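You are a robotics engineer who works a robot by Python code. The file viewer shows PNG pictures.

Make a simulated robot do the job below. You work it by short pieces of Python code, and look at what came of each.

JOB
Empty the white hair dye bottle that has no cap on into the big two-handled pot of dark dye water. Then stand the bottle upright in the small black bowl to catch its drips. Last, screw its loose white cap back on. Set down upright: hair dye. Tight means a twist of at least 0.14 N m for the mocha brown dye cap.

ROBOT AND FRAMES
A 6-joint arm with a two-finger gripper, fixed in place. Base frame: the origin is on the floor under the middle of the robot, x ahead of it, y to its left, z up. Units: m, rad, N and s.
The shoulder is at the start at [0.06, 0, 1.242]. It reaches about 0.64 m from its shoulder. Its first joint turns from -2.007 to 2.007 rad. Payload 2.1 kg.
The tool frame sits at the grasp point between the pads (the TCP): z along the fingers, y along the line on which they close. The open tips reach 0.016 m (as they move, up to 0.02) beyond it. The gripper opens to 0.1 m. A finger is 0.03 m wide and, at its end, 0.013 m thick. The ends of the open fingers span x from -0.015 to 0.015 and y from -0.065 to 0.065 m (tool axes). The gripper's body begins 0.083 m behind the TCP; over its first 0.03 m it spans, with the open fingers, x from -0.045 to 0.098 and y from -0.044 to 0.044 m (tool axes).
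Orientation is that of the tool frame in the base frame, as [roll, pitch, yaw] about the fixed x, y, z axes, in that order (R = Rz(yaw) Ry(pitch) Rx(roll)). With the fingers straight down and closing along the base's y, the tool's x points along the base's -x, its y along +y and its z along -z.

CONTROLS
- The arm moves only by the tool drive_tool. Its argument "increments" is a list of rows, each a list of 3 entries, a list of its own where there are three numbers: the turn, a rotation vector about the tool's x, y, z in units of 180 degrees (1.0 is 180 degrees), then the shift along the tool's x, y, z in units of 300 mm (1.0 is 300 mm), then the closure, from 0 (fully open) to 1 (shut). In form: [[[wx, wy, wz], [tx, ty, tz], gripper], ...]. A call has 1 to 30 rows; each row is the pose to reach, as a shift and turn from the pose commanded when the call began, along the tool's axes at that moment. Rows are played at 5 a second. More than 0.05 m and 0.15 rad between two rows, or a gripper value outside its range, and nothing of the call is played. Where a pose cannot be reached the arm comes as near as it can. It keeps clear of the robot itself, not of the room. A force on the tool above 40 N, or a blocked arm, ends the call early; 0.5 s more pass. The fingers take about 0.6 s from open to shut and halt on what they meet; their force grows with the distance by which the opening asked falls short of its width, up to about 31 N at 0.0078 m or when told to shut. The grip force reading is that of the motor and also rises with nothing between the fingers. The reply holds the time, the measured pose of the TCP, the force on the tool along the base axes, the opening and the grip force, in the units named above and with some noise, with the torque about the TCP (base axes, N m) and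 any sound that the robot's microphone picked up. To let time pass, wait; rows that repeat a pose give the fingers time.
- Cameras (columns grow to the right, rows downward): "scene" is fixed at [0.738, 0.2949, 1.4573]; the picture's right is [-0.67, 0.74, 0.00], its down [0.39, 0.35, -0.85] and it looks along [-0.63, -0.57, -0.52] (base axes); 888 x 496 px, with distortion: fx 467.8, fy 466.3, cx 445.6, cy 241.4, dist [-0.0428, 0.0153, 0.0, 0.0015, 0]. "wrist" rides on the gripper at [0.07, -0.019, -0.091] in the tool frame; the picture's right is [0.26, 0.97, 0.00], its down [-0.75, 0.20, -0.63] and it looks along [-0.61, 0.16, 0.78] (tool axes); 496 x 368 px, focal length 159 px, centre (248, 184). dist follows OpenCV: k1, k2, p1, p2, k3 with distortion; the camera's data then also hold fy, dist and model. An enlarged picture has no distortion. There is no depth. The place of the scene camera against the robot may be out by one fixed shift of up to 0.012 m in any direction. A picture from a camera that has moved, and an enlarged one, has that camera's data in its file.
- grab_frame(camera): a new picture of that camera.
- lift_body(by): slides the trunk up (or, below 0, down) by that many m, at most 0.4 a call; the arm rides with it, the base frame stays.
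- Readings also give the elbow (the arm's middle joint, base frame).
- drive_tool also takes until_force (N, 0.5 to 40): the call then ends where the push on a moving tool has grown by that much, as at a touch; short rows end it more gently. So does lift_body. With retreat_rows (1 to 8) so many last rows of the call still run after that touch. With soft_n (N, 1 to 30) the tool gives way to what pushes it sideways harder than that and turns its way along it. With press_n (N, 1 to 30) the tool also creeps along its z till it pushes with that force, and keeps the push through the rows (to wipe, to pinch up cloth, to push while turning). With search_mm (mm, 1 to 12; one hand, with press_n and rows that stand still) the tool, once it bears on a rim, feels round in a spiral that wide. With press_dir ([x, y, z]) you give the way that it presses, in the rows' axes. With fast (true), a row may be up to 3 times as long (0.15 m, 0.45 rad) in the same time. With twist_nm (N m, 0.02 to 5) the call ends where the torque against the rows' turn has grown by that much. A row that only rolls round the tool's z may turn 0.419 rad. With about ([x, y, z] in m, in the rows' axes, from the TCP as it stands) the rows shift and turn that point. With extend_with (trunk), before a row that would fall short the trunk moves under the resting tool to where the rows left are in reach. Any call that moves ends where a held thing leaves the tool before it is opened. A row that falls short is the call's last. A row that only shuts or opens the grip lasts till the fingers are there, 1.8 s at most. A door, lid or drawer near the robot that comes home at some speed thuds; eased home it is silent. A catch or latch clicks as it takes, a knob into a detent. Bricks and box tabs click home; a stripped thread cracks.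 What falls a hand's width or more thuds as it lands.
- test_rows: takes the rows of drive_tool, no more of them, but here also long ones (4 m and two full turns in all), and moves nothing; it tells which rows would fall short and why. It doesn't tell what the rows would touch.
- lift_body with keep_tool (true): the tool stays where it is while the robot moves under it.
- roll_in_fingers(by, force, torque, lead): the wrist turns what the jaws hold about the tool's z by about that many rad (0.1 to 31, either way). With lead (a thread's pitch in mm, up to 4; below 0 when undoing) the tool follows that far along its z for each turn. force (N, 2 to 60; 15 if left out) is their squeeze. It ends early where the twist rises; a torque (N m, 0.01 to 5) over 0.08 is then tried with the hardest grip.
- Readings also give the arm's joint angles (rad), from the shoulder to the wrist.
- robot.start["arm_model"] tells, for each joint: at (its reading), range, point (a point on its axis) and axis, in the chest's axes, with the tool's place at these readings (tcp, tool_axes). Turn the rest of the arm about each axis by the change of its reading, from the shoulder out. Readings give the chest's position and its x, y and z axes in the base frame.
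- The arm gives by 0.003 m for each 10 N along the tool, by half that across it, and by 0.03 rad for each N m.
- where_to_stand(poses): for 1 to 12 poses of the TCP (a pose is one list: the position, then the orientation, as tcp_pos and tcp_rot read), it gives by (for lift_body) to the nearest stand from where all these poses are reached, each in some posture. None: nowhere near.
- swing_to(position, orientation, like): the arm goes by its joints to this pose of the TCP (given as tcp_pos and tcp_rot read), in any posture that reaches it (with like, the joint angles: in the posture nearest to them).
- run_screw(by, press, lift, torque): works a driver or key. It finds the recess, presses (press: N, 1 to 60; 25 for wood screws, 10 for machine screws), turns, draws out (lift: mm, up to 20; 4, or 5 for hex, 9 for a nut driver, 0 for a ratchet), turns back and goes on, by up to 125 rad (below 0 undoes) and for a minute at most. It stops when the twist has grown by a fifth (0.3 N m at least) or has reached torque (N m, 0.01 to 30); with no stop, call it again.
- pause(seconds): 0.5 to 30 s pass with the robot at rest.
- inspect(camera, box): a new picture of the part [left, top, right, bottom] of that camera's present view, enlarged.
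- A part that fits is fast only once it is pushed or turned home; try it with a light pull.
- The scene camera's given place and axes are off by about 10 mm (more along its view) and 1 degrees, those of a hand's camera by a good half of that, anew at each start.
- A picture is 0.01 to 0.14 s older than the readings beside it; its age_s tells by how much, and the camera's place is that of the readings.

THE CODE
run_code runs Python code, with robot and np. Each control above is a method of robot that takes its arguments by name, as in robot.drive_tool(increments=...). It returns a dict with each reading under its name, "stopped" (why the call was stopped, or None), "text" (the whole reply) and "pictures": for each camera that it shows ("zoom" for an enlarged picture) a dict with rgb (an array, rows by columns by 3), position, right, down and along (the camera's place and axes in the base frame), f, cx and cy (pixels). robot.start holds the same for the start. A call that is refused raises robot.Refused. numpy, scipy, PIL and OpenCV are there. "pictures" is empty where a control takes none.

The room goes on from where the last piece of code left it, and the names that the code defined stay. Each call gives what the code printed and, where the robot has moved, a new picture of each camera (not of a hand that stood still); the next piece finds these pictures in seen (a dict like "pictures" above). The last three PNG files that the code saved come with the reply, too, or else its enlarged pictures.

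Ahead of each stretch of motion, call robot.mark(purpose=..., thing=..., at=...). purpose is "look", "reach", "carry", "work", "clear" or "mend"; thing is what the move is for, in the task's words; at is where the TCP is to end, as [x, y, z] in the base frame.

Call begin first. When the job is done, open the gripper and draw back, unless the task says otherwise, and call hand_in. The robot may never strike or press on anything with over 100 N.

Request:
begin()

```text
The code runs in /workdir/runs/start0.
time: 0.0
tcp_pos: [0.0648, -0.2213, 1.3259]
tcp_rot: [3.141, 0.0, 3.141]
wrist_force: [-0.9, -0.3, -0.3]
torque: [-0.03, 0.02, 0.01]
width: 0.1
finger_force: 0.0
joint angles: [1.55, 0.03, 0.0, 1.253, 0.0, 1.859, -1.55]
elbow: [0.0608, -0.0403, 1.4609]
trunk travel left (down, up): [-0.877, 0.113]
chest position: [0.0002, -0.0002, 1.2419]
chest axes: [[1.0, 0.0, 0.0], [0.0, 1.0, -0.0001], [0.0, 0.0001, 1.0]]
at 0 s; pictures: scene, wrist
```

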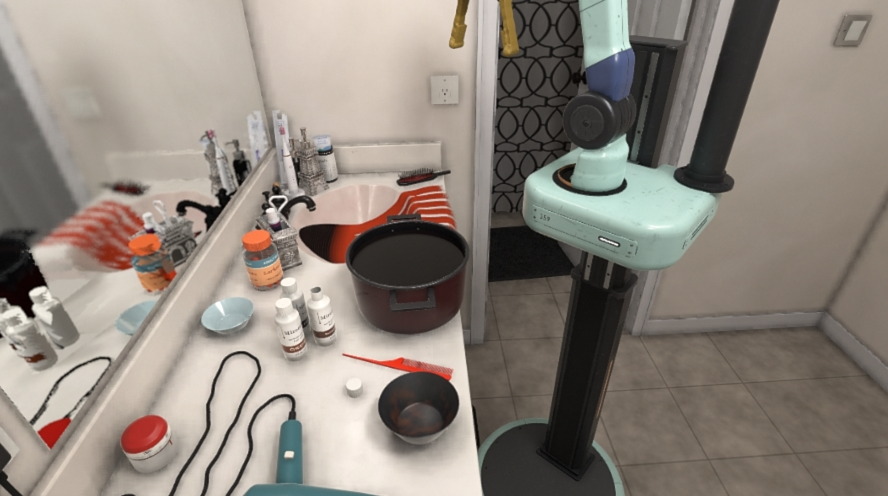

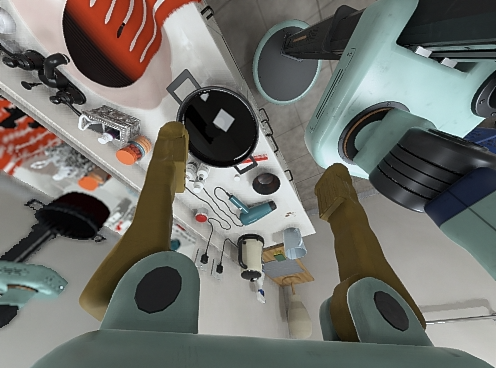

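```python
print(robot.start.keys())
print(robot.start['arm_model'])
for k,p in robot.start['pictures'].items():
    print(k,{a:b for a,b in p.items() if a!='rgb'})
r=robot.inspect(camera='scene',box=[255,265,375,375])
z1=r['pictures']['zoom']
print({a:b for a,b in z1.items() if a!='rgb'}, z1['rgb'].shape)
r=robot.inspect(camera='scene',box=[320,340,480,460])
z2=r['pictures']['zoom']
r=robot.inspect(camera='wrist',box=[160,70,300,210])
z3=r['pictures']['zoom']
print({a:b for a,b in z3.items() if a!='rgb'}, z3['rgb'].shape)
```

```text
dict_keys(['stopped', 'text', 'time', 'tcp_pos', 'tcp_rot', 'wrist_force', 'torque', 'width', 'finger_force', 'joint angles', 'elbow', 'trunk travel left (down, up)', 'chest position', 'chest axes', 'pictures', 'arm_model'])
{'at': [1.54898, 0.03037, 0.0, 1.2528, -0.00017, 1.8586, -1.54898], 'range': [[-1.95477, 1.95477], [-0.31416, 2.70526], [0.0, 0.0], [0.03491, 2.56563], [-2.86234, 2.86234], [-2.00713, 2.00713], [-3.00197, 3.00197]], 'point': [[0.06, -0.0001, -0.1], [0.06, -0.0001, 0.0], [0.0601, -0.0021, 0.0655], [0.0609, -0.0367, 0.2174], [0.062, -0.09, 0.2645], [0.0649, -0.2214, 0.3034], [0.0649, -0.2214, 0.2334]], 'axis': [[0.0, 0.0001, -1.0], [0.9998, 0.0218, 0.0], [0.0, 0.0, 0.0], [0.9998, 0.0218, 0.0], [0.0209, -0.9587, 0.2837], [0.9998, 0.0218, -0.0001], [-0.0001, 0.0002, -1.0]], 'slides': [False, False, False, False, False, False, False], 'tcp': [0.0649, -0.2214, 0.0834], 'tool_axes': [[-1.0, 0.0, 0.0001], [0.0, 1.0, 0.0002], [-0.0001, 0.0002, -1.0]]}
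scene {'position': array([0.738 , 0.2949, 1.4573]), 'right': array([-0.6673,  0.7447,  0.    ]), 'down': array([ 0.3901,  0.3496, -0.8518]), 'along': array([-0.6344, -0.5684, -0.5239]), 'f': 467.8, 'cx': 445.6, 'cy': 241.4, 'fy': 466.3, 'dist': array([-0.0428,  0.0153,  0.    ,  0.0015,  0.    ]), 'model': 'radial', 'age_s': 0.089}
wrist {'position': array([-0.0043, -0.241 ,  1.4174]), 'right': array([-2.588e-01,  9.659e-01,  7.000e-04]), 'down': array([0.7509, 0.2007, 0.6291]), 'along': array([ 0.6075,  0.1634, -0.7773]), 'f': 158.9, 'cx': 248.0, 'cy': 184.0, 'age_s': 0.04}
{'position': array([0.738 , 0.2949, 1.4573]), 'right': array([-0.6673,  0.7447,  0.    ]), 'down': array([ 0.3901,  0.3496, -0.8518]), 'along': array([-0.6344, -0.5684, -0.5239]), 'f': 2085.0, 'cx': 1031.3, 'cy': -105.7, 'age_s': 0.089} (498, 888, 3)
{'position': array([-0.0043, -0.241 ,  1.4174]), 'right': array([-2.588e-01,  9.659e-01,  7.000e-04]), 'down': array([0.7509, 0.2007, 0.6291]), 'along': array([ 0.6075,  0.1634, -0.7773]), 'f': 417.6, 'cx': 295.3, 'cy': 299.7, 'age_s': 0.04} (368, 496, 3)
at 0 s; pictures: 002_zoom.png, 003_zoom.png, 004_zoom.png
```

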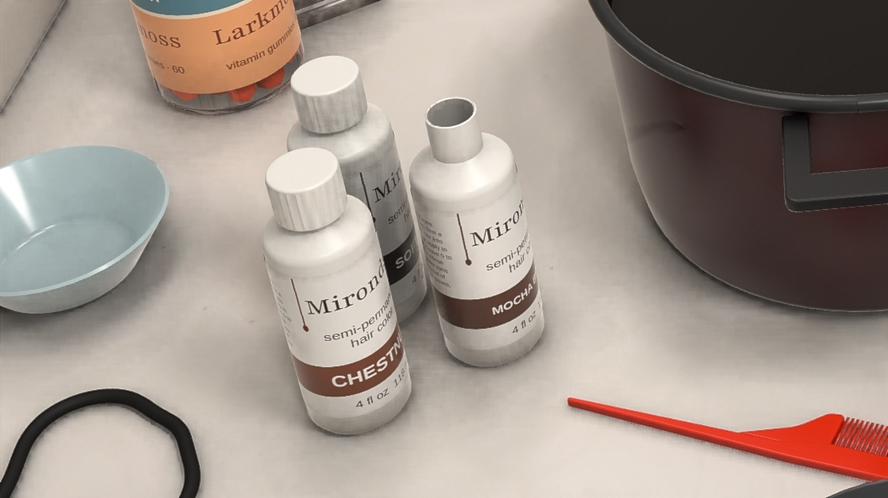

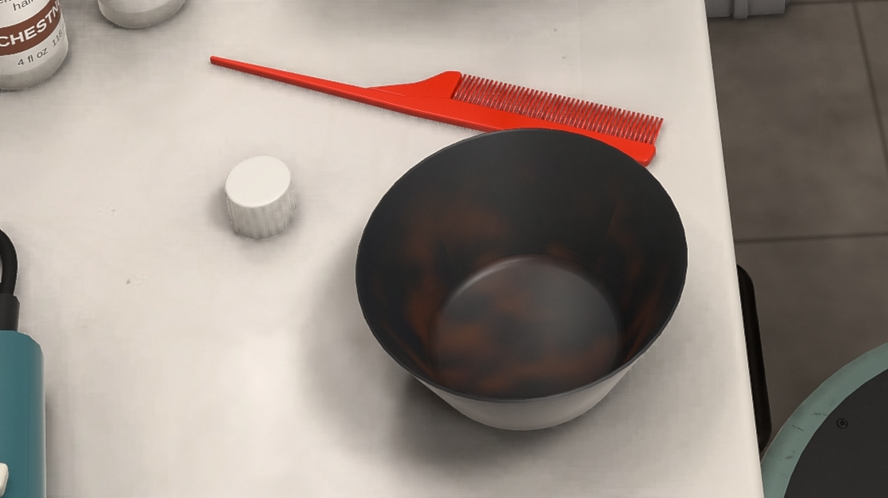

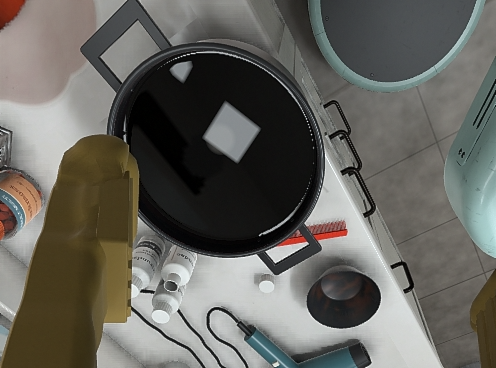

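```python
from PIL import Image, ImageDraw
import cv2
from scipy.spatial.transform import Rotation as Rot
def ray(p,u,v):
    if 'dist' in p:
        K=np.array([[p['f'],0,p['cx']],[0,p['fy'],p['cy']],[0,0,1]])
        x,y=cv2.undistortPoints(np.array([[[u,v]]],float),K,p['dist'])[0,0]
    else:
        x=(u-p['cx'])/p['f'];y=(v-p['cy'])/p['f']
    d=p['along']+x*p['right']+y*p['down']
    return np.array(p['position']),d/np.linalg.norm(d)
def tri(*rs):
    A=np.zeros((3,3));b=np.zeros(3)
    for o,d in rs:
        M=np.eye(3)-np.outer(d,d);A+=M;b+=M@o
    X=np.linalg.solve(A,b)
    return X,[round(float(np.linalg.norm(np.cross(X-o,d))),4) for o,d in rs]
def onz(p,u,v,z):
    o,d=ray(p,u,v);return o+d*(z-o[2])/d[2]
def proj(p,X):
    X=np.atleast_2d(X)-p['position']
    z=X@p['along'];x=X@p['right']/z;y=X@p['down']/z
    if 'dist' in p:
        k1,k2,p1,p2,k3=p['dist'];r2=x*x+y*y;s=1+k1*r2+k2*r2*r2
        x,y=x*s+2*p1*x*y+p2*(r2+2*x*x),y*s+p1*(r2+2*y*y)+2*p2*x*y
    return np.c_[p['cx']+p['f']*x,p['cy']+p.get('fy',p['f'])*y]
def zoom(cam,box):
    return robot.inspect(camera=cam,box=box)['pictures']['zoom']
def save(p,name,s=2):
    im=Image.fromarray(p['rgb']);im=im.resize((int(im.width*s),int(im.height*s)),Image.LANCZOS);im.save(name)
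np.set_printoptions(precision=4,suppress=True)
w1=zoom('wrist',[175,150,245,202]); save(w1,'a.png')
w2=zoom('wrist',[225,150,295,202]); save(w2,'b.png')
s3=zoom('scene',[330,200,490,345]); save(s3,'c.png',1.5)
```

```text
at 0 s; pictures: a.png, b.png, c.png
```

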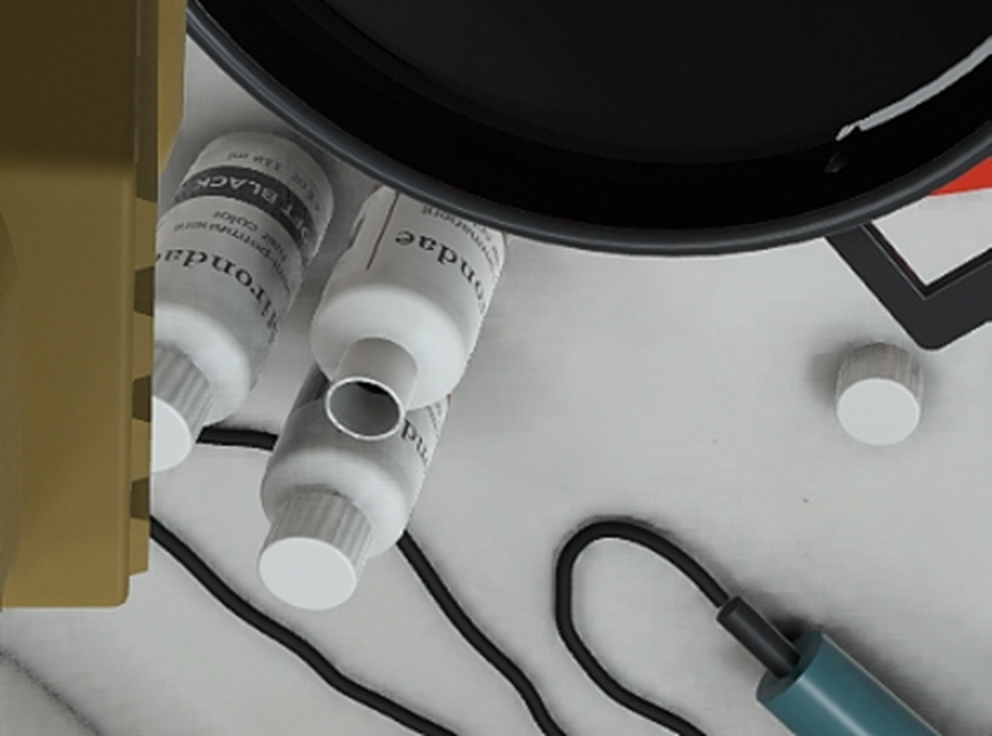

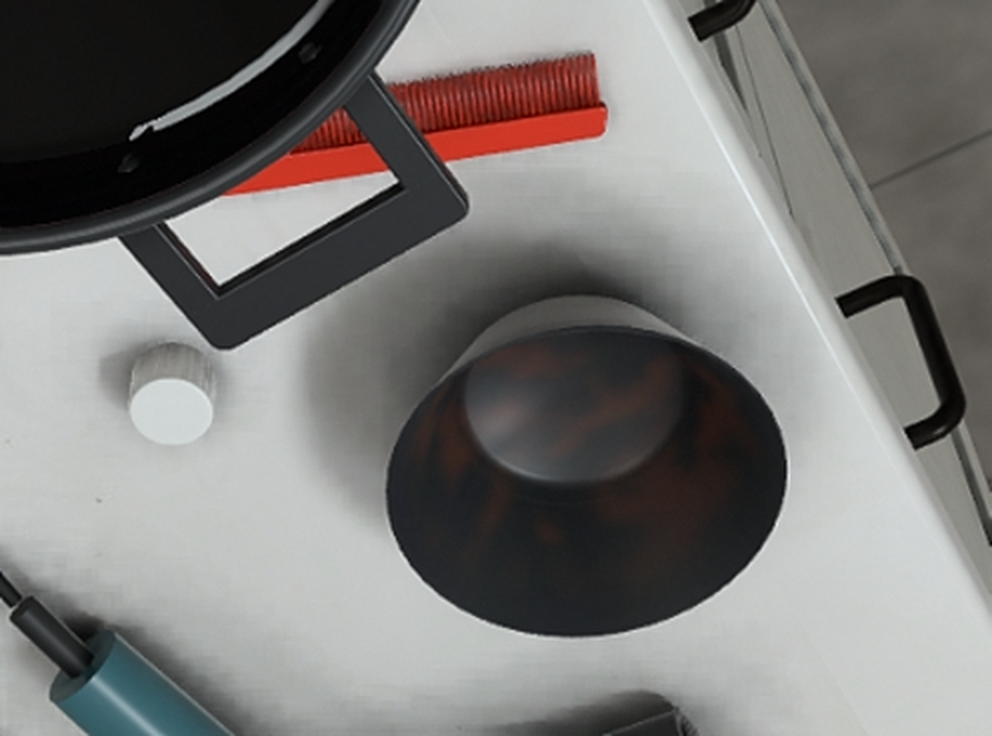

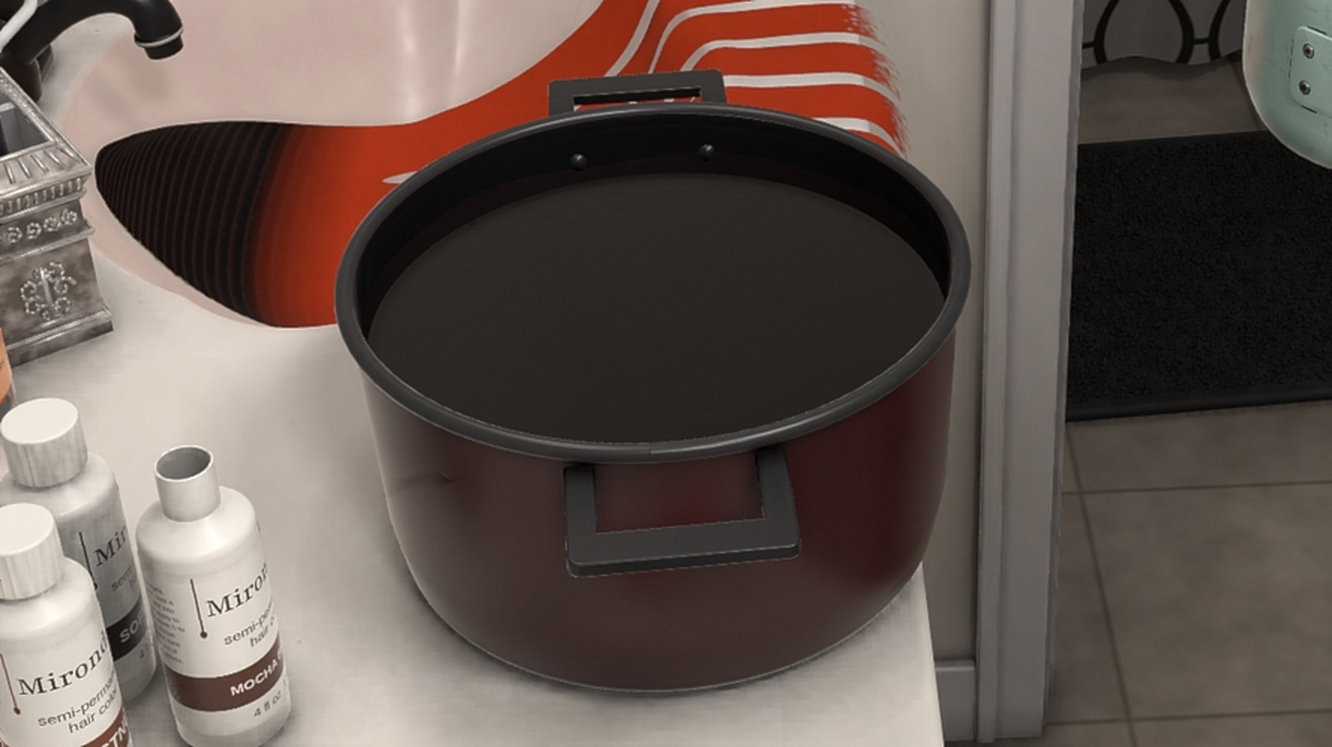

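```python
print('mouth',tri(ray(z1,451.5,112.5),ray(w1,365/2,408/2)))
print('chestnut top',tri(ray(z1,303,171),ray(w1,308/2,572/2)))
print('black top',tri(ray(z1,325,75),ray(w1,148/2,432/2)))
print('cap top',tri(ray(z2,258.5,181),ray(w1,878/2,411/2)))
print('comb corner',tri(ray(z2,662,119),ray(w2,594/2,53/2)))
print('comb corner2',tri(ray(z2,652,160),ray(w2,606/2,133/2)))
print('handle c1',tri(ray(s3,570/1.5,565/1.5),ray(w2,222/2,350/2)))
print('handle c2',tri(ray(s3,799/1.5,543/1.5),ray(w2,470/2,210/2)))
print('handle in1',tri(ray(s3,597/1.5,533/1.5),ray(w2,218/2,297/2)))
print('handle in2',tri(ray(s3,765/1.5,519/1.5),ray(w2,405/2,190/2)))
from scipy.optimize import least_squares
def fitcirc(obs,x0,fixz=None):
    def res(x):
        z=x[2] if fixz is None else fixz
        out=[]
        for p,pts in obs:
            for u,v in pts:
                P=onz(p,u,v,z);out.append(np.hypot(P[0]-x[0],P[1]-x[1])-x[3])
        return np.array(out)
    s=least_squares(res,x0);return s.x,np.abs(s.fun).max()
bs=[(356,270),(530,128),(688,255),(510,399),(400,180),(650,175),(410,368),(630,362)]
bw=np.array([(387,490),(590,327),(788,470),(580,636),(450,378),(720,358),(450,600),(720,590)])/2
print('bowl rim',fitcirc([(z2,bs),(w2,bw)],[.4,0,.95,.06]))
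ps=np.array([(336,300),(650,103),(971,262),(650,462),(450,160),(870,140),(450,424),(850,412)])/1.5
pw=[(108,130),(210,42),(325,160),(230,256),(300,228),(160,234),(290,80),(140,66)]
print('pot rim',fitcirc([(s3,ps),(z3,pw)],[.25,-.2,1.0,.12]))
```

```text
mouth (array([ 0.3937, -0.3221,  0.9408]), [0.0041, 0.0041])
chestnut top (array([ 0.4549, -0.3324,  0.9424]), [0.0036, 0.0036])
black top (array([ 0.4155, -0.3777,  0.9434]), [0.0048, 0.0048])
cap top (array([ 0.4353, -0.1786,  0.8397]), [0.0041, 0.0041])
comb corner (array([ 0.2857, -0.0859,  0.8239]), [0.0049, 0.0049])
comb corner2 (array([ 0.3084, -0.0734,  0.8262]), [0.0039, 0.0039])
handle c1 (array([ 0.3379, -0.1819,  0.939 ]), [0.0051, 0.0051])
handle c2 (array([ 0.279 , -0.1324,  0.9402]), [0.0051, 0.0051])
handle in1 (array([ 0.3212, -0.1868,  0.9399]), [0.005, 0.005])
handle in2 (array([ 0.2776, -0.1497,  0.9402]), [0.005, 0.005])
bowl rim (array([ 0.4063, -0.0511,  0.8731,  0.0621]), np.float64(0.0050418499412270765))
pot rim (array([ 0.1977, -0.2826,  0.9501,  0.1239]), np.float64(0.0066959946527009595))
at 0 s; pictures: none, as the robot has not moved
```

```python
s4=zoom('scene',[420,0,560,80]); save(s4,'a.png',1)
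s5=zoom('scene',[500,0,760,290]); save(s5,'b.png',1.5)
w0=robot.grab_frame(camera='wrist')['pictures']['wrist']; save(w0,'c.png',2.5)
```

```text
at 0 s; pictures: a.png, b.png, c.png
```

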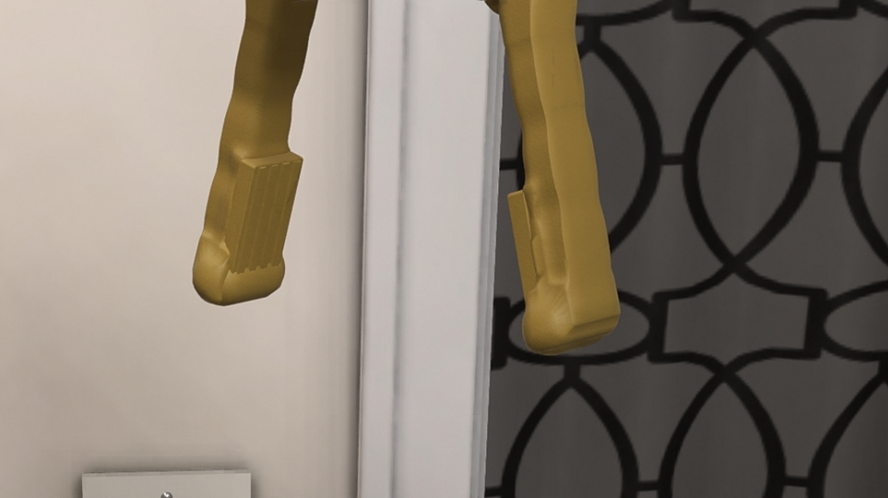

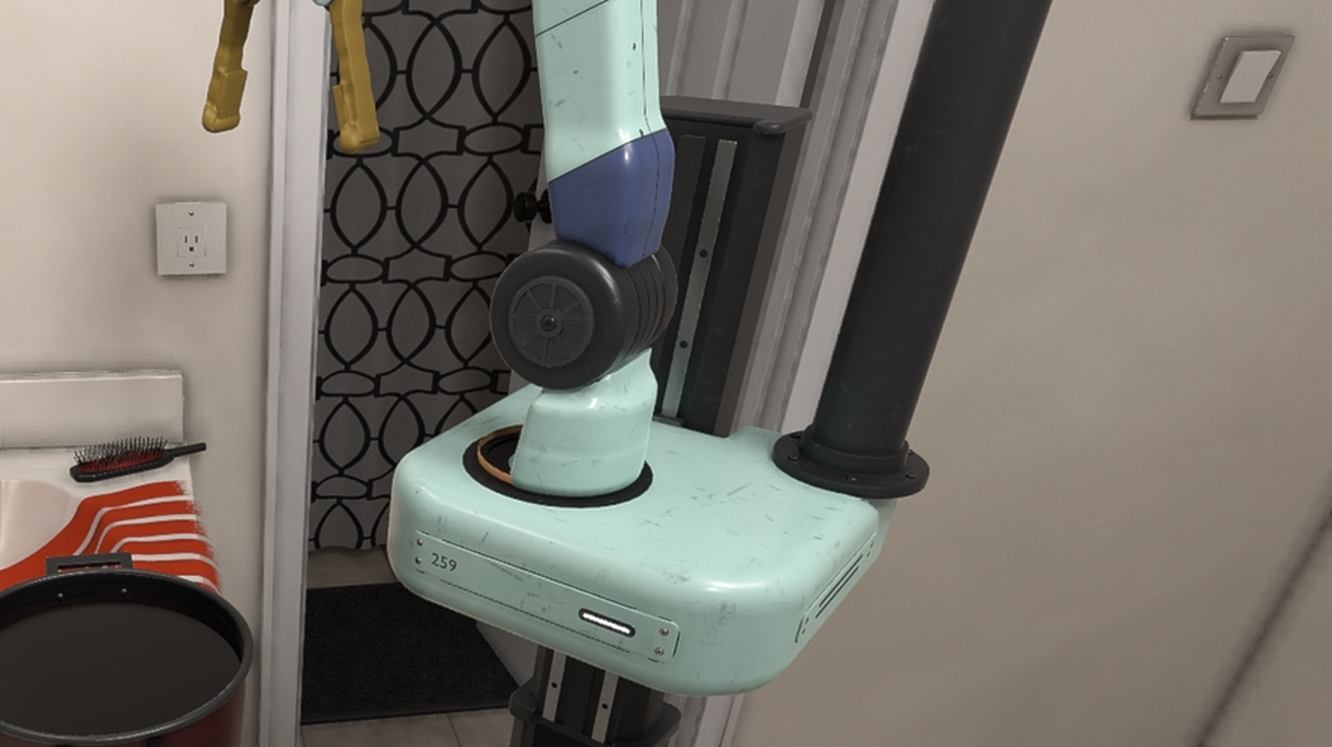

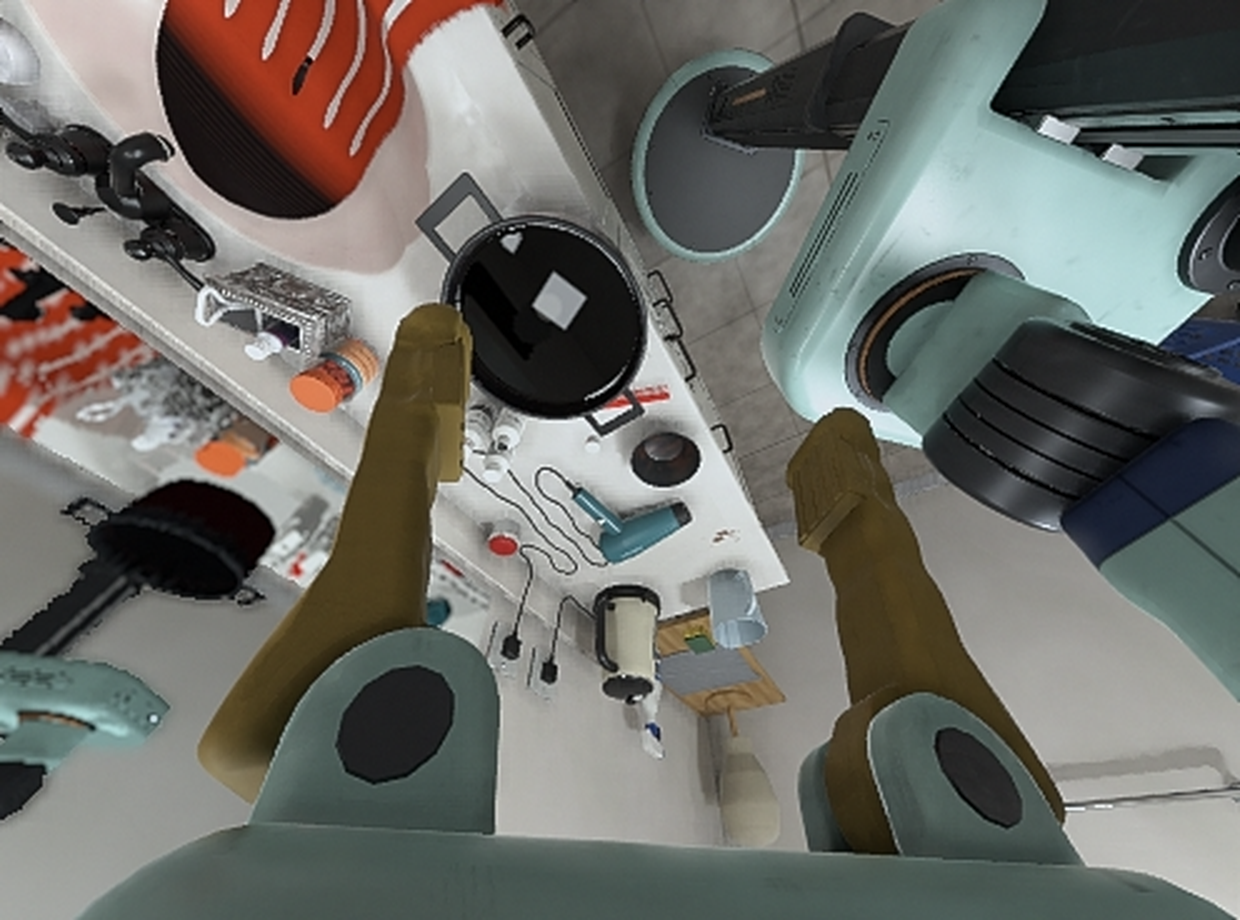

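```python
AM=robot.start['arm_model']
q0=np.array(AM['at']);RNG=np.array(AM['range']);PT=np.array(AM['point']);AX=np.array(AM['axis'])
T0=np.eye(4);T0[:3,:3]=np.array(AM['tool_axes']).T;T0[:3,3]=AM['tcp']
IDX=[0,1,3,4,5,6]
def fk(q,cz=1.2419,allp=False):
    T=np.eye(4);pts=[]
    for i in IDX:
        pts.append(T[:3,:3]@PT[i]+T[:3,3]+[0,0,cz])
        R=Rot.from_rotvec(AX[i]/np.linalg.norm(AX[i])*(q[i]-q0[i])).as_matrix()
        M=np.eye(4);M[:3,:3]=R;M[:3,3]=PT[i]-R@PT[i];T=T@M
    T=T@T0;T[2,3]+=cz
    return (T,np.array(pts)) if allp else T
def ik(p,R,qi,cz=1.2419):
    def f(x):
        q=np.zeros(7);q[IDX]=x;T=fk(q,cz)
        return np.r_[T[:3,3]-p,0.2*Rot.from_matrix(R.T@T[:3,:3]).as_rotvec()]
    x0=np.clip(np.array(qi)[IDX],RNG[IDX,0]+1e-4,RNG[IDX,1]-1e-4)
    s=least_squares(f,x0,bounds=(RNG[IDX,0],RNG[IDX,1]))
    q=np.zeros(7);q[IDX]=s.x;return q,float(np.linalg.norm(s.fun))
def ori(az,th,roll=0):
    a,t=np.radians([az,th]);h=np.array([np.cos(a),np.sin(a),0]);up=np.array([0,0,1.])
    z=np.cos(t)*h-np.sin(t)*up;x=np.sin(t)*h+np.cos(t)*up;y=np.cross(z,x)
    return np.c_[x,y,z]@Rot.from_euler('z',roll,degrees=True).as_matrix()
B=np.array([0.394,-0.322,0.895])
for az in(-45,-55,-65,-75):
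  for th in(30,45):
    for qi in([.6,1.5,0,1.2,0.5,-0.6,2.6],[.6,1.5,0,1.2,-0.5,-0.6,-2.6],[.6,1.5,0,1.2,2.5,0.6,0],[.6,1.5,0,1.2,-2.5,0.6,0]):
        q,e=ik(B,ori(az,th),qi)
        if e<1e-4: print(az,th,q)
# bottle dims
s6=zoom('scene',[290,280,350,352]); save(s6,'a.png',1.6)
print({a:b for a,b in s6.items() if a!='rgb'})
print('depth',(np.array([0.394,-0.322,0.941])-s6['position'])@s6['along'])
sc=robot.start['pictures']['scene']
print('edge',onz(sc,462,330,.82),onz(sc,482,495,.82))
print('platform',onz(s5,395/1.5,465/1.5,1.135),onz(s5,730/1.5,600/1.5,1.135),onz(s5,890/1.5,505/1.5,1.135))
print('vit',onz(sc,265,280,.82),'holder',onz(sc,292,265,.82),'dryer',onz(sc,291,425,.84))
```

```text
-55 30 [ 0.6359  1.6312  0.      1.3435 -2.7789  0.8899 -0.0682]
-55 45 [ 0.6717  1.4783  0.      1.341   0.4473 -0.4834  2.9464]
-55 45 [ 0.6715  1.4783  0.      1.3406 -2.6938  0.483  -0.1955]
-65 30 [ 0.5324  1.6592  0.      1.2314  0.713  -0.8478  2.9527]
-65 30 [ 0.5323  1.6591  0.      1.231  -2.4282  0.8474 -0.1892]
-65 45 [ 0.5936  1.5065  0.      1.2496  0.8886 -0.4884  2.716 ]
-65 45 [ 0.5935  1.5065  0.      1.2491 -2.2524  0.488  -0.4263]
-75 30 [ 0.4512  1.72    0.      1.0299  1.1009 -0.8253  2.7374]
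-75 30 [ 0.4512  1.7199  0.      1.0295 -2.0404  0.825  -0.4046]
-75 45 [ 0.529   1.5605  0.      1.0907  1.3525 -0.5346  2.4333]
-75 45 [ 0.529   1.5605  0.      1.0907  1.3525 -0.5346  2.4333]
-75 45 [ 0.5291  1.5605  0.      1.0902 -1.7885  0.5343 -0.709 ]
{'position': array([0.738 , 0.2949, 1.4573]), 'right': array([-0.6673,  0.7447,  0.    ]), 'down': array([ 0.3901,  0.3496, -0.8518]), 'along': array([-0.6344, -0.5684, -0.5239]), 'f': 3192.9, 'cx': 1306.7, 'cy': -264.9, 'age_s': 0.089}
depth 0.83936913
edge [ 0.1959 -0.1471  0.82  ] [0.4349 0.0909 0.82  ]
platform [ 0.1082 -0.089   1.135 ] [0.1372 0.145  1.135 ] [-0.0466  0.1751  1.135 ]
vit [ 0.3715 -0.5932  0.82  ] holder [ 0.2952 -0.6001  0.82  ] dryer [ 0.5552 -0.1903  0.84  ]
at 0 s; pictures: a.png
```

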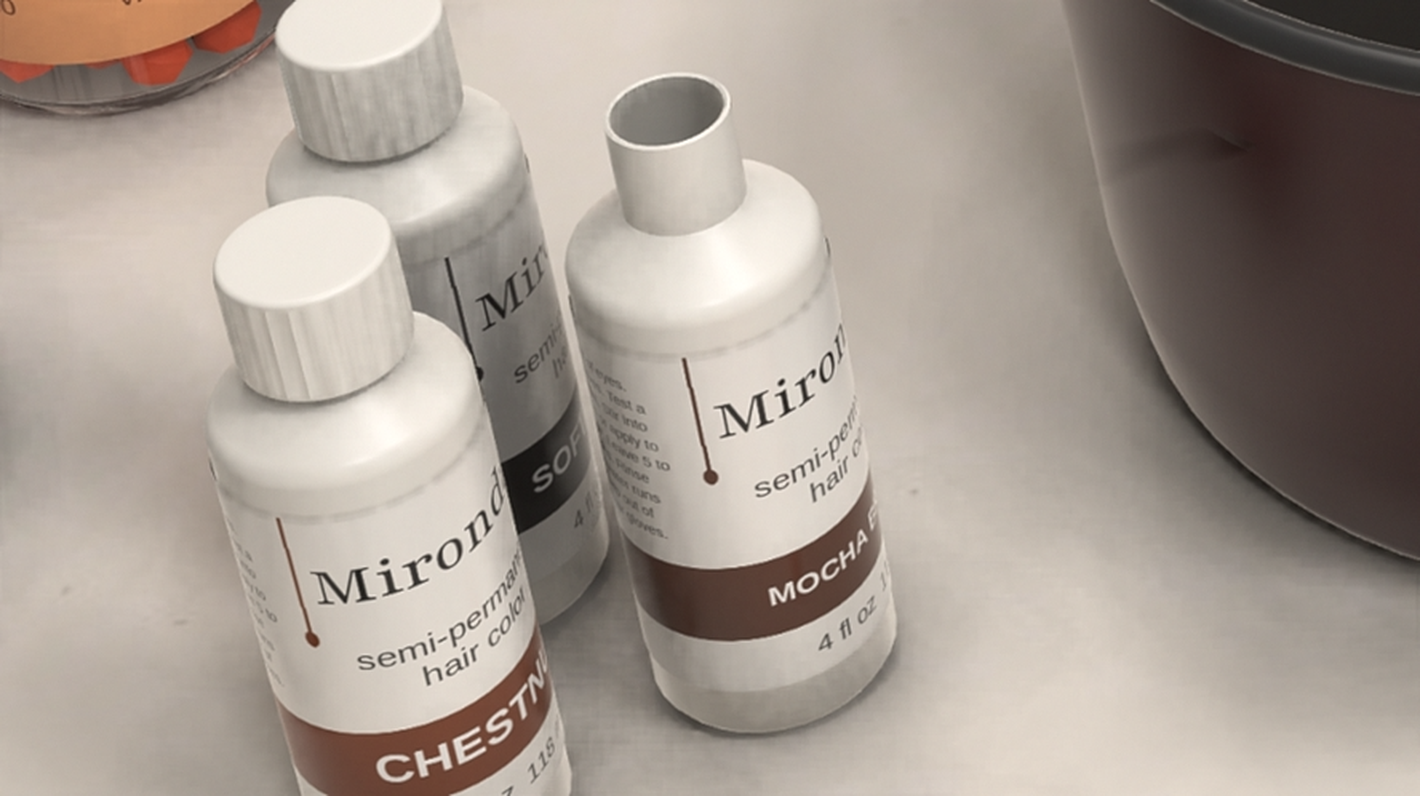

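```python
w3=zoom('wrist',[150,60,230,120]); w4=zoom('wrist',[185,180,285,240]); w5=zoom('wrist',[75,100,165,170])
def pose_of(r):
    return np.array(r['tcp_pos'],float),Rot.from_euler('xyz',r['tcp_rot']).as_matrix()
cmd=pose_of(robot.start); last=robot.start
def mkrows(poses,base=None):
    p0,R0=base or cmd
    return [[(Rot.from_matrix(R0.T@R).as_rotvec()/np.pi).tolist(),(R0.T@(np.array(p)-p0)/0.3).tolist(),float(g)] for p,R,g in poses]
def steps(poses,base=None):
    p0,R0=base or cmd;a=b=0
    for p,R,g in poses:
        a=max(a,np.linalg.norm(p-p0));b=max(b,Rot.from_matrix(R0.T@R).magnitude());p0,R0=p,R
    return round(a,4),round(b,4)
def go(poses,**k):
    global cmd,last
    r=robot.drive_tool(increments=mkrows(poses),**k);last=r
    cmd=(np.array(poses[-1][0]),poses[-1][1]) if not r['stopped'] else pose_of(r)
    print(r['text']);return r
def ease(n,a=0.25):
    t=np.arange(1,n+1)/n;v=1/(1-a)
    return np.where(t<a,v*t*t/(2*a),np.where(t>1-a,1-v*(1-t)**2/(2*a),v*(t-a/2)))
def slerp(Ra,Rb,s): return Ra@Rot.from_rotvec(s*Rot.from_matrix(Ra.T@Rb).as_rotvec()).as_matrix()
def check(poses,q=None,cz=None,every=1):
    q=np.array(last['joint angles']) if q is None else q;cz=cz or last['chest position'][2]
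    for i,(p,R,g) in enumerate(poses):
        q,e=ik(np.array(p),R,q,cz)
        if i%every==0 or e>1e-4 or i==len(poses)-1:
            T,pts=fk(q,cz,True);print(i,np.round(p,3),np.round(q[IDX],2),round(e,4),'wrist',np.round(pts[4],3))
    return q
Rpre=ori(-65,40);ppre=B-0.11*Rpre[:,2]+[0,0,0.045]
qs=np.array(robot.start['joint angles']);qe,e=ik(ppre,Rpre,[.6,1.2,0,1.5,-2.4,0.6,0]);print(ppre,qe,e)
P=[(cmd[0]+s*(ppre-cmd[0])+np.array([0.05,-0.02,0.05])*np.sin(np.pi*s),slerp(cmd[1],Rpre,s),0.36*s) for s in ease(24)]
print(steps(P));check(P,every=2)
print(robot.test_rows(increments=mkrows(P))['text'])
P2=[]
for s in ease(24):
    T=fk(qs+s*(qe-qs));P2.append((T[:3,3],Rot.from_matrix(T[:3,:3]).as_matrix(),0.36*s))
print(steps(P2));check(P2,every=2)
print(robot.test_rows(increments=mkrows(P2))['text'])
```

```text
[ 0.3584 -0.2456  1.0107] [ 0.388   0.9272  0.      2.1008 -2.3221  0.792  -0.1085] 1.0667595757705433e-11
(np.float64(0.0263), 0.1181)
0 [ 0.067 -0.222  1.325] [ 1.54  0.03  1.26 -0.    1.85 -1.55] 0.0 wrist [ 0.067 -0.221  1.545]
2 [ 0.084 -0.225  1.319] [ 1.44  0.    1.32 -0.03  1.79 -1.52] 0.0 wrist [ 0.088 -0.217  1.539]
4 [ 0.117 -0.231  1.307] [ 1.25 -0.02  1.42 -0.08  1.66 -1.48] 0.0 wrist [ 0.128 -0.208  1.526]
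6 [ 0.162 -0.24   1.288] [ 1.02 -0.01  1.52 -0.18  1.49 -1.43] 0.0 wrist [ 0.18  -0.193  1.502]
8 [ 0.206 -0.247  1.264] [ 0.82  0.03  1.62 -0.29  1.31 -1.4 ] 0.0 wrist [ 0.224 -0.176  1.472]
10 [ 0.245 -0.252  1.235] [ 0.67  0.1   1.73 -0.43  1.12 -1.36] 0.0 wrist [ 0.258 -0.158  1.434]
12 [ 0.277 -0.255  1.2  ] [ 0.57  0.18  1.86 -0.6   0.91 -1.29] 0.0 wrist [ 0.281 -0.141  1.388]
14 [ 0.304 -0.255  1.159] [ 0.49  0.29  1.98 -0.89  0.71 -1.12] 0.0 wrist [ 0.294 -0.124  1.336]
16 [ 0.325 -0.253  1.113] [ 0.43  0.45  2.09 -1.38  0.58 -0.76] 0.0 wrist [ 0.297 -0.11   1.277]
18 [ 0.342 -0.25   1.065] [ 0.4   0.66  2.13 -1.92  0.62 -0.34] 0.0 wrist [ 0.294 -0.099  1.218]
20 [ 0.353 -0.247  1.03 ] [ 0.39  0.83  2.12 -2.2   0.72 -0.16] 0.0 wrist [ 0.29  -0.095  1.176]
22 [ 0.358 -0.246  1.013] [ 0.39  0.92  2.1  -2.31  0.78 -0.11] 0.0 wrist [ 0.287 -0.093  1.155]
23 [ 0.358 -0.246  1.011] [ 0.39  0.93  2.1  -2.32  0.79 -0.11] 0.0 wrist [ 0.287 -0.093  1.152]
every row is in reach
(np.float64(0.0521), 0.1847)
0 [ 0.064 -0.222  1.324] [ 1.54  0.03  1.26 -0.01  1.85 -1.54] 0.0 wrist [ 0.066 -0.223  1.544]
2 [ 0.055 -0.23   1.311] [ 1.5   0.07  1.29 -0.1   1.81 -1.49] 0.0 wrist [ 0.076 -0.235  1.53 ]
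4 [ 0.04  -0.245  1.29 ] [ 1.42  0.13  1.35 -0.27  1.74 -1.38] 0.0 wrist [ 0.1   -0.254  1.502]
6 [ 0.025 -0.272  1.268] [ 1.29  0.23  1.44 -0.52  1.62 -1.23] 0.0 wrist [ 0.138 -0.272  1.458]
8 [ 0.026 -0.308  1.255] [ 1.16  0.33  1.54 -0.77  1.5  -1.07] 0.0 wrist [ 0.179 -0.276  1.409]
10 [ 0.051 -0.348  1.243] [ 1.03  0.43  1.63 -1.03  1.38 -0.91] 0.0 wrist [ 0.219 -0.267  1.36 ]
12 [ 0.103 -0.381  1.225] [ 0.9   0.53  1.72 -1.29  1.27 -0.75] 0.0 wrist [ 0.253 -0.245  1.312]
14 [ 0.176 -0.395  1.193] [ 0.78  0.63  1.82 -1.55  1.15 -0.59] 0.0 wrist [ 0.278 -0.213  1.265]
16 [ 0.256 -0.378  1.144] [ 0.65  0.73  1.91 -1.81  1.03 -0.43] 0.0 wrist [ 0.292 -0.175  1.223]
18 [ 0.321 -0.329  1.084] [ 0.52  0.82  2.   -2.05  0.92 -0.28] 0.0 wrist [ 0.295 -0.136  1.186]
20 [ 0.35  -0.278  1.037] [ 0.44  0.89  2.07 -2.23  0.84 -0.17] 0.0 wrist [ 0.291 -0.108  1.164]
22 [ 0.358 -0.249  1.014] [ 0.39  0.92  2.1  -2.31  0.8  -0.12] 0.0 wrist [ 0.288 -0.095  1.153]
23 [ 0.358 -0.246  1.011] [ 0.39  0.93  2.1  -2.32  0.79 -0.11] 0.0 wrist [ 0.287 -0.093  1.152]
every row is in reach
at 0 s; pictures: scene, wrist, 012_zoom.png, 013_zoom.png, 014_zoom.png
```

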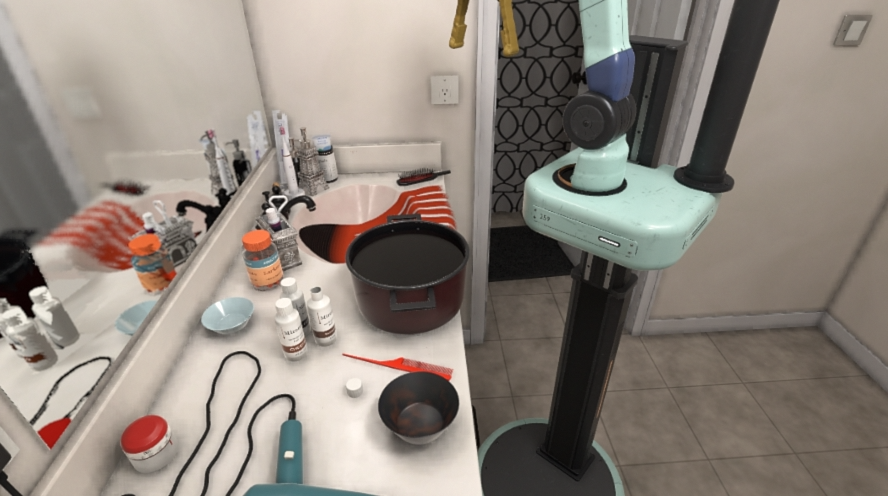

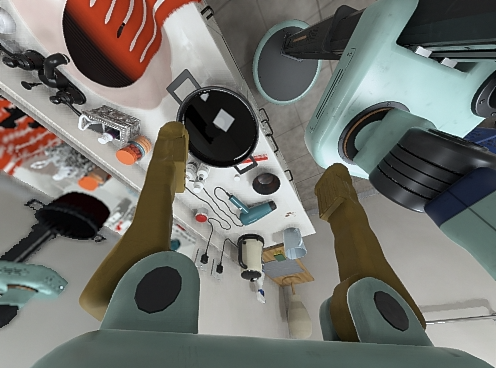

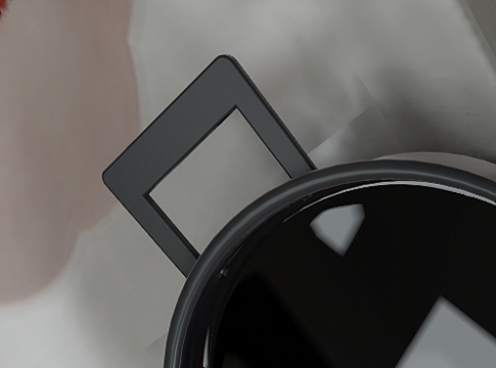

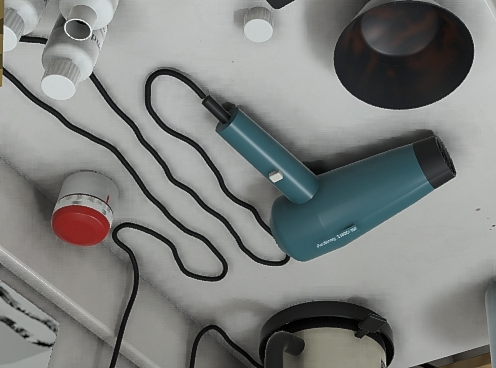

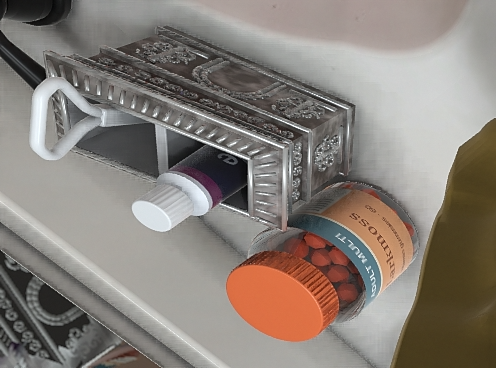

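```python
robot.mark(purpose='reach',thing='white hair dye bottle that has no cap on',at=B.tolist())
r=go(P)
rpre=r
```

```text
time: 5.2
tcp_pos: [0.3599, -0.2463, 1.0103]
tcp_rot: [3.14, -0.873, -1.135]
wrist_force: [-0.2, -0.2, -0.5]
torque: [0.03, 0.03, 0.01]
width: 0.0641
finger_force: 0.0
joint angles: [0.384, 0.932, 0.0, 2.093, -2.311, 0.791, -0.115]
elbow: [0.2405, -0.0732, 1.3473]
joints allow a turn about the tool's z of: [3.142, -2.793]
trunk travel left (down, up): [-0.877, 0.113]
chest position: [0.0003, -0.0002, 1.2419]
chest axes: [[1.0, 0.0, 0.0], [0.0, 1.0, -0.0001], [0.0, 0.0001, 1.0]]
at 5 s; pictures: scene, wrist
```

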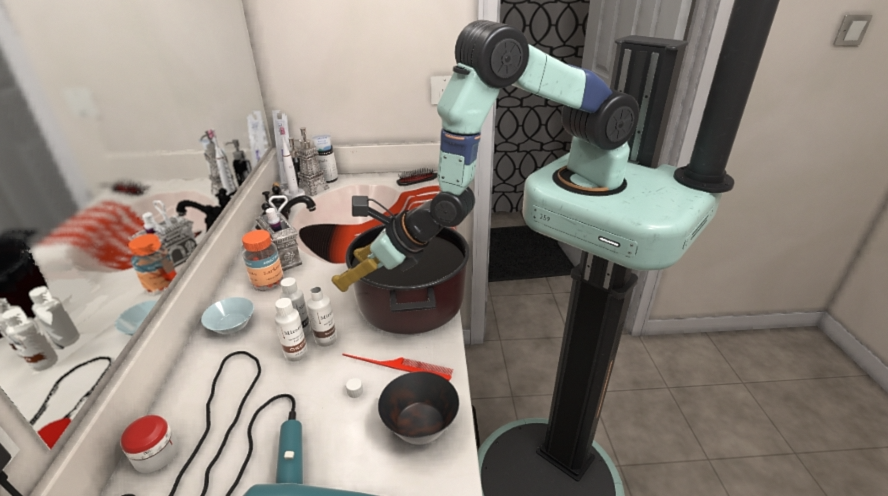

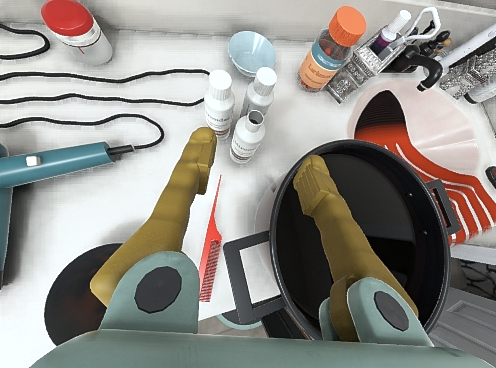

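```python
v0=seen['wrist']
v1=zoom('wrist',[180,60,320,170]);save(v1,'a.png',2.5)
v2=zoom('wrist',[180,160,340,340]);save(v2,'b.png',2.5)
s7=zoom('scene',[320,180,490,300])
def overlay(p,pts,name,s=1.6,lines=()):
    im=Image.fromarray(p['rgb']);im=im.resize((int(im.width*s),int(im.height*s)),Image.LANCZOS);d=ImageDraw.Draw(im)
    if len(pts):
        for u,v in proj(p,np.array(pts))*s: d.ellipse([u-2,v-2,u+2,v+2],fill=(0,255,0))
    for L in lines: d.line([tuple(x) for x in proj(p,np.array(L))*s],fill=(0,160,255),width=1)
    im.save(name)
p,R=pose_of(rpre);aa=np.linspace(0,2*np.pi,49)
L=[[p+R@np.array([0.045*np.cos(a),0.045*np.sin(a),z]) for a in aa] for z in(-0.083,-0.113,-0.15)]
overlay(s7,[p,p-0.22*R[:,2],p+R@[0.07,-0.019,-0.091]],'c.png',lines=L)
```

```text
at 5 s; pictures: a.png, b.png, c.png
```

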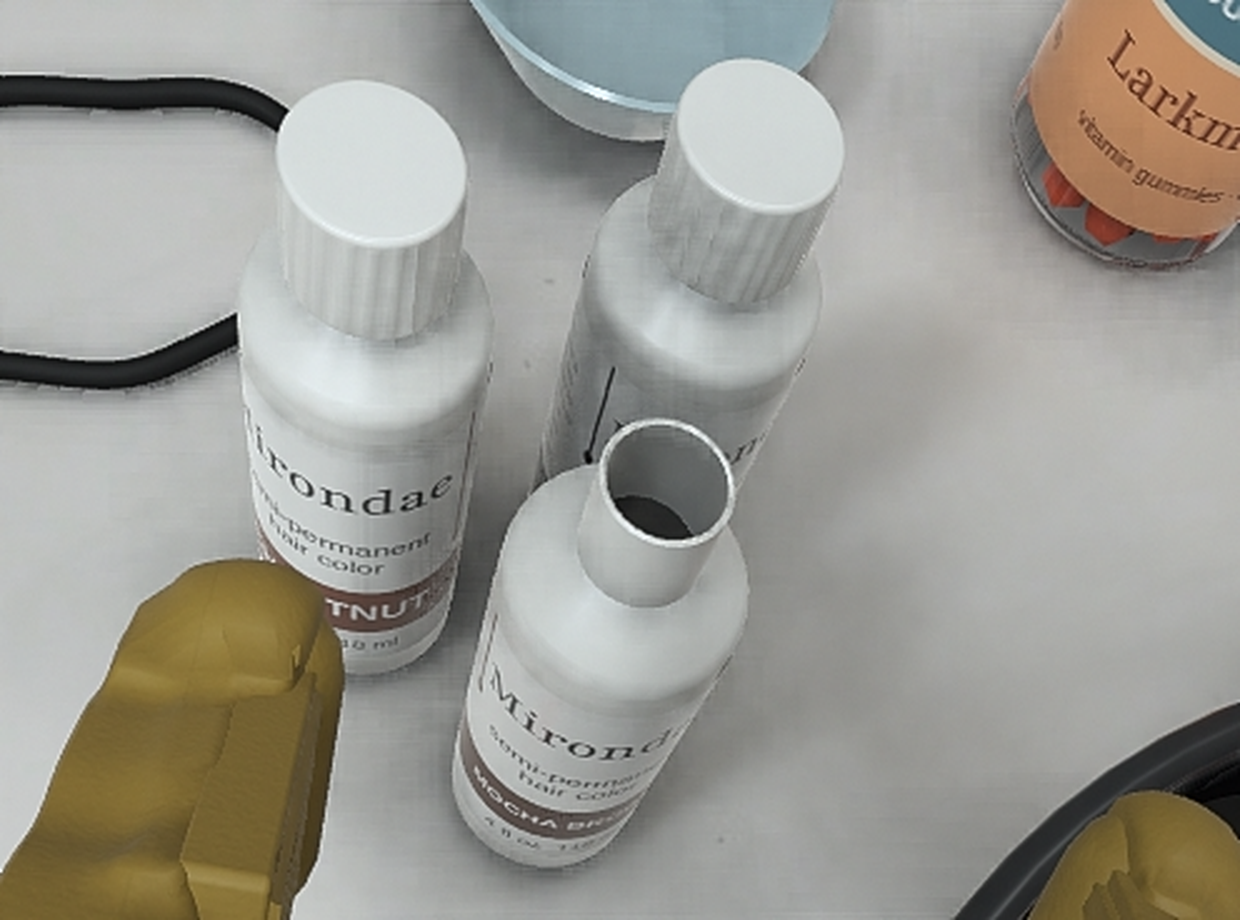

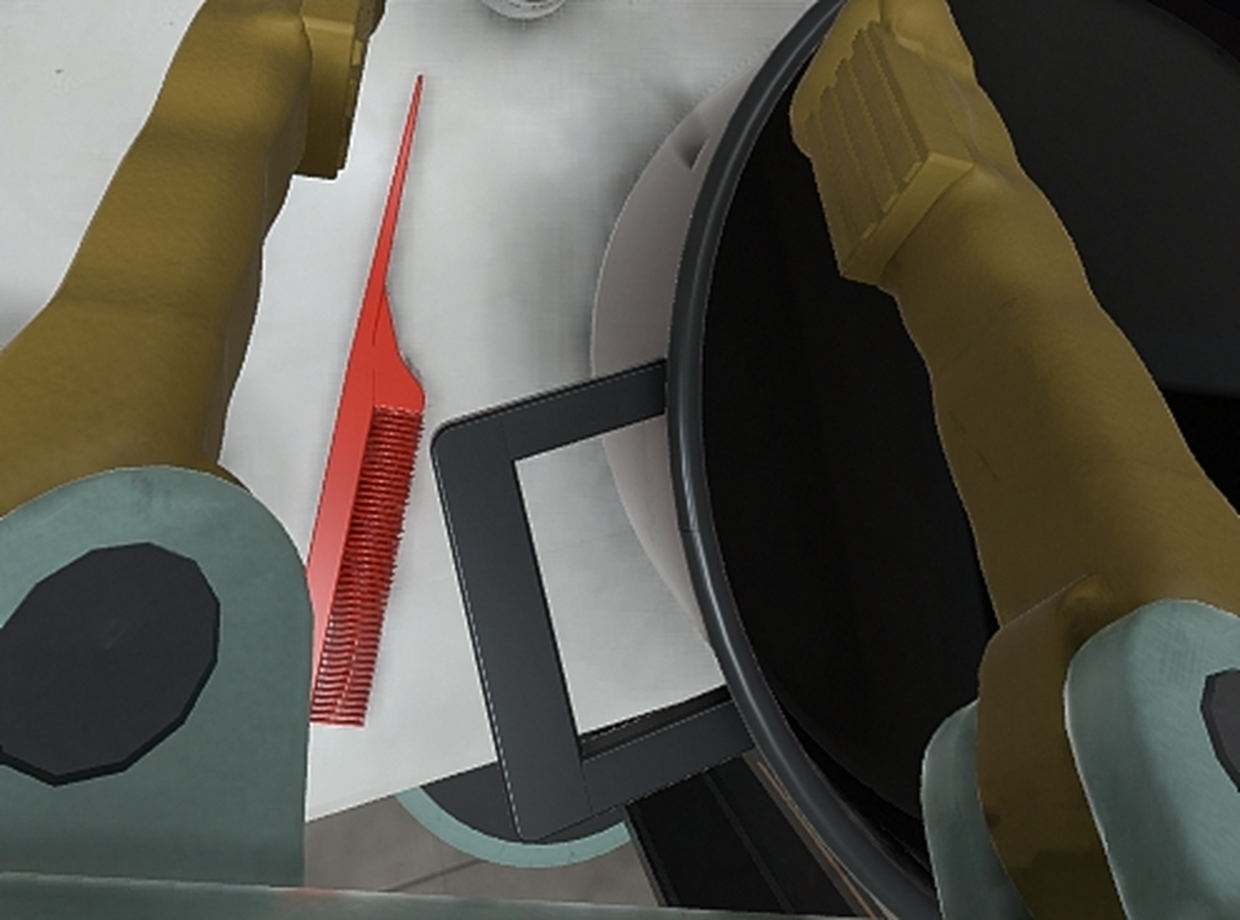

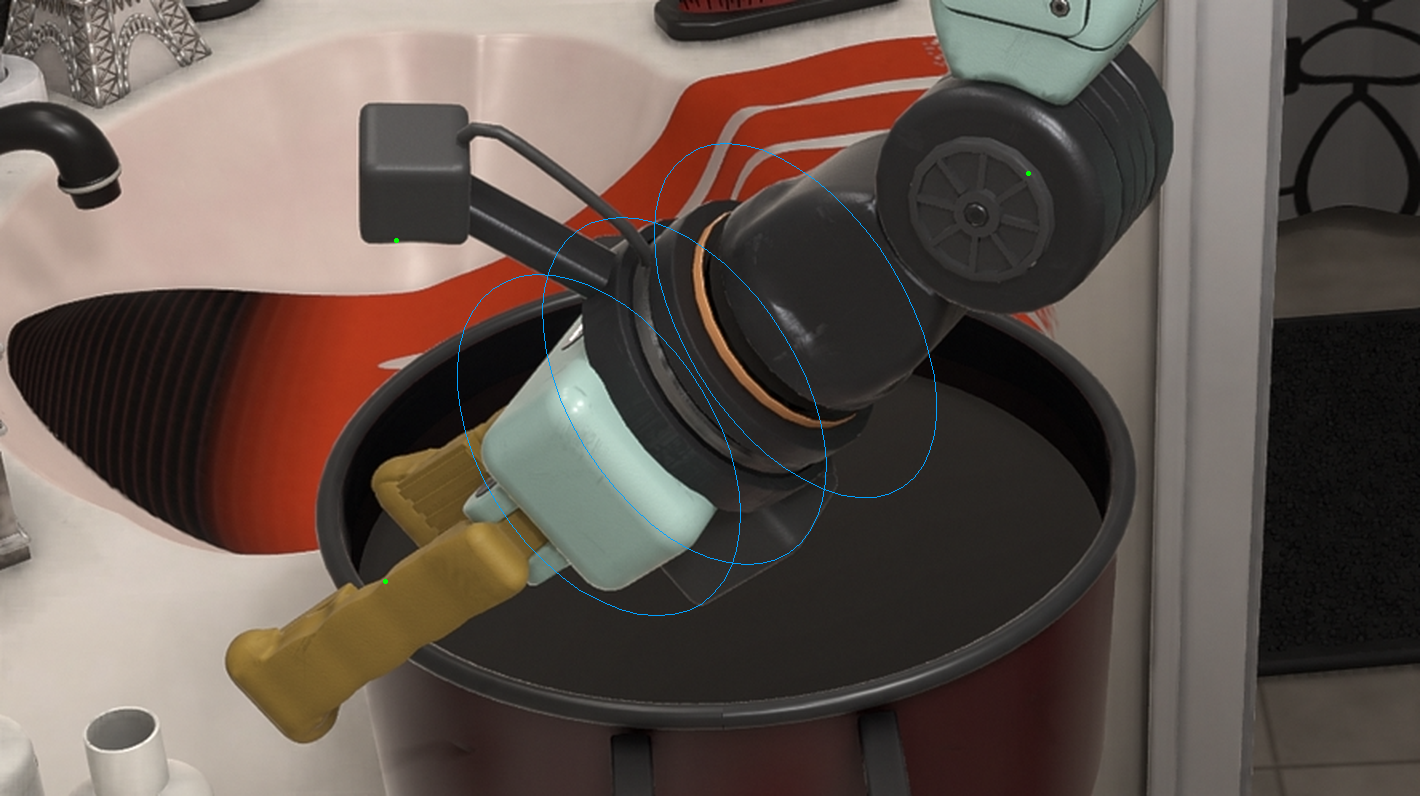

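```python
def sheet(ps,name,cols=2,s=1):
    ims=[Image.fromarray(p['rgb']).resize((int(p['rgb'].shape[1]*s),int(p['rgb'].shape[0]*s)),Image.LANCZOS) for p in ps];w,h=ims[0].size
    S=Image.new('RGB',(w*cols,h*((len(ims)+cols-1)//cols)))
    for i,im in enumerate(ims): S.paste(im,((i%cols)*w,(i//cols)*h))
    S.save(name)
va=zoom('wrist',[320,0,420,70]);vb=zoom('wrist',[5,135,75,185]);vc=zoom('wrist',[400,170,496,240]);vd=zoom('wrist',[120,250,210,330]);ve=zoom('wrist',[345,270,435,345]);vf=zoom('wrist',[175,115,345,230])
sheet([va,vb,vc,vd,ve,vf],'a.png',3)
sa=zoom('scene',[225,200,305,260]);sb=zoom('scene',[255,430,335,480]);sc_=zoom('scene',[460,25,550,90]);sd=zoom('scene',[570,95,650,155])
sheet([sa,sb,sc_,sd],'b.png',2,0.8)
```

```text
at 5 s; pictures: a.png, b.png
```

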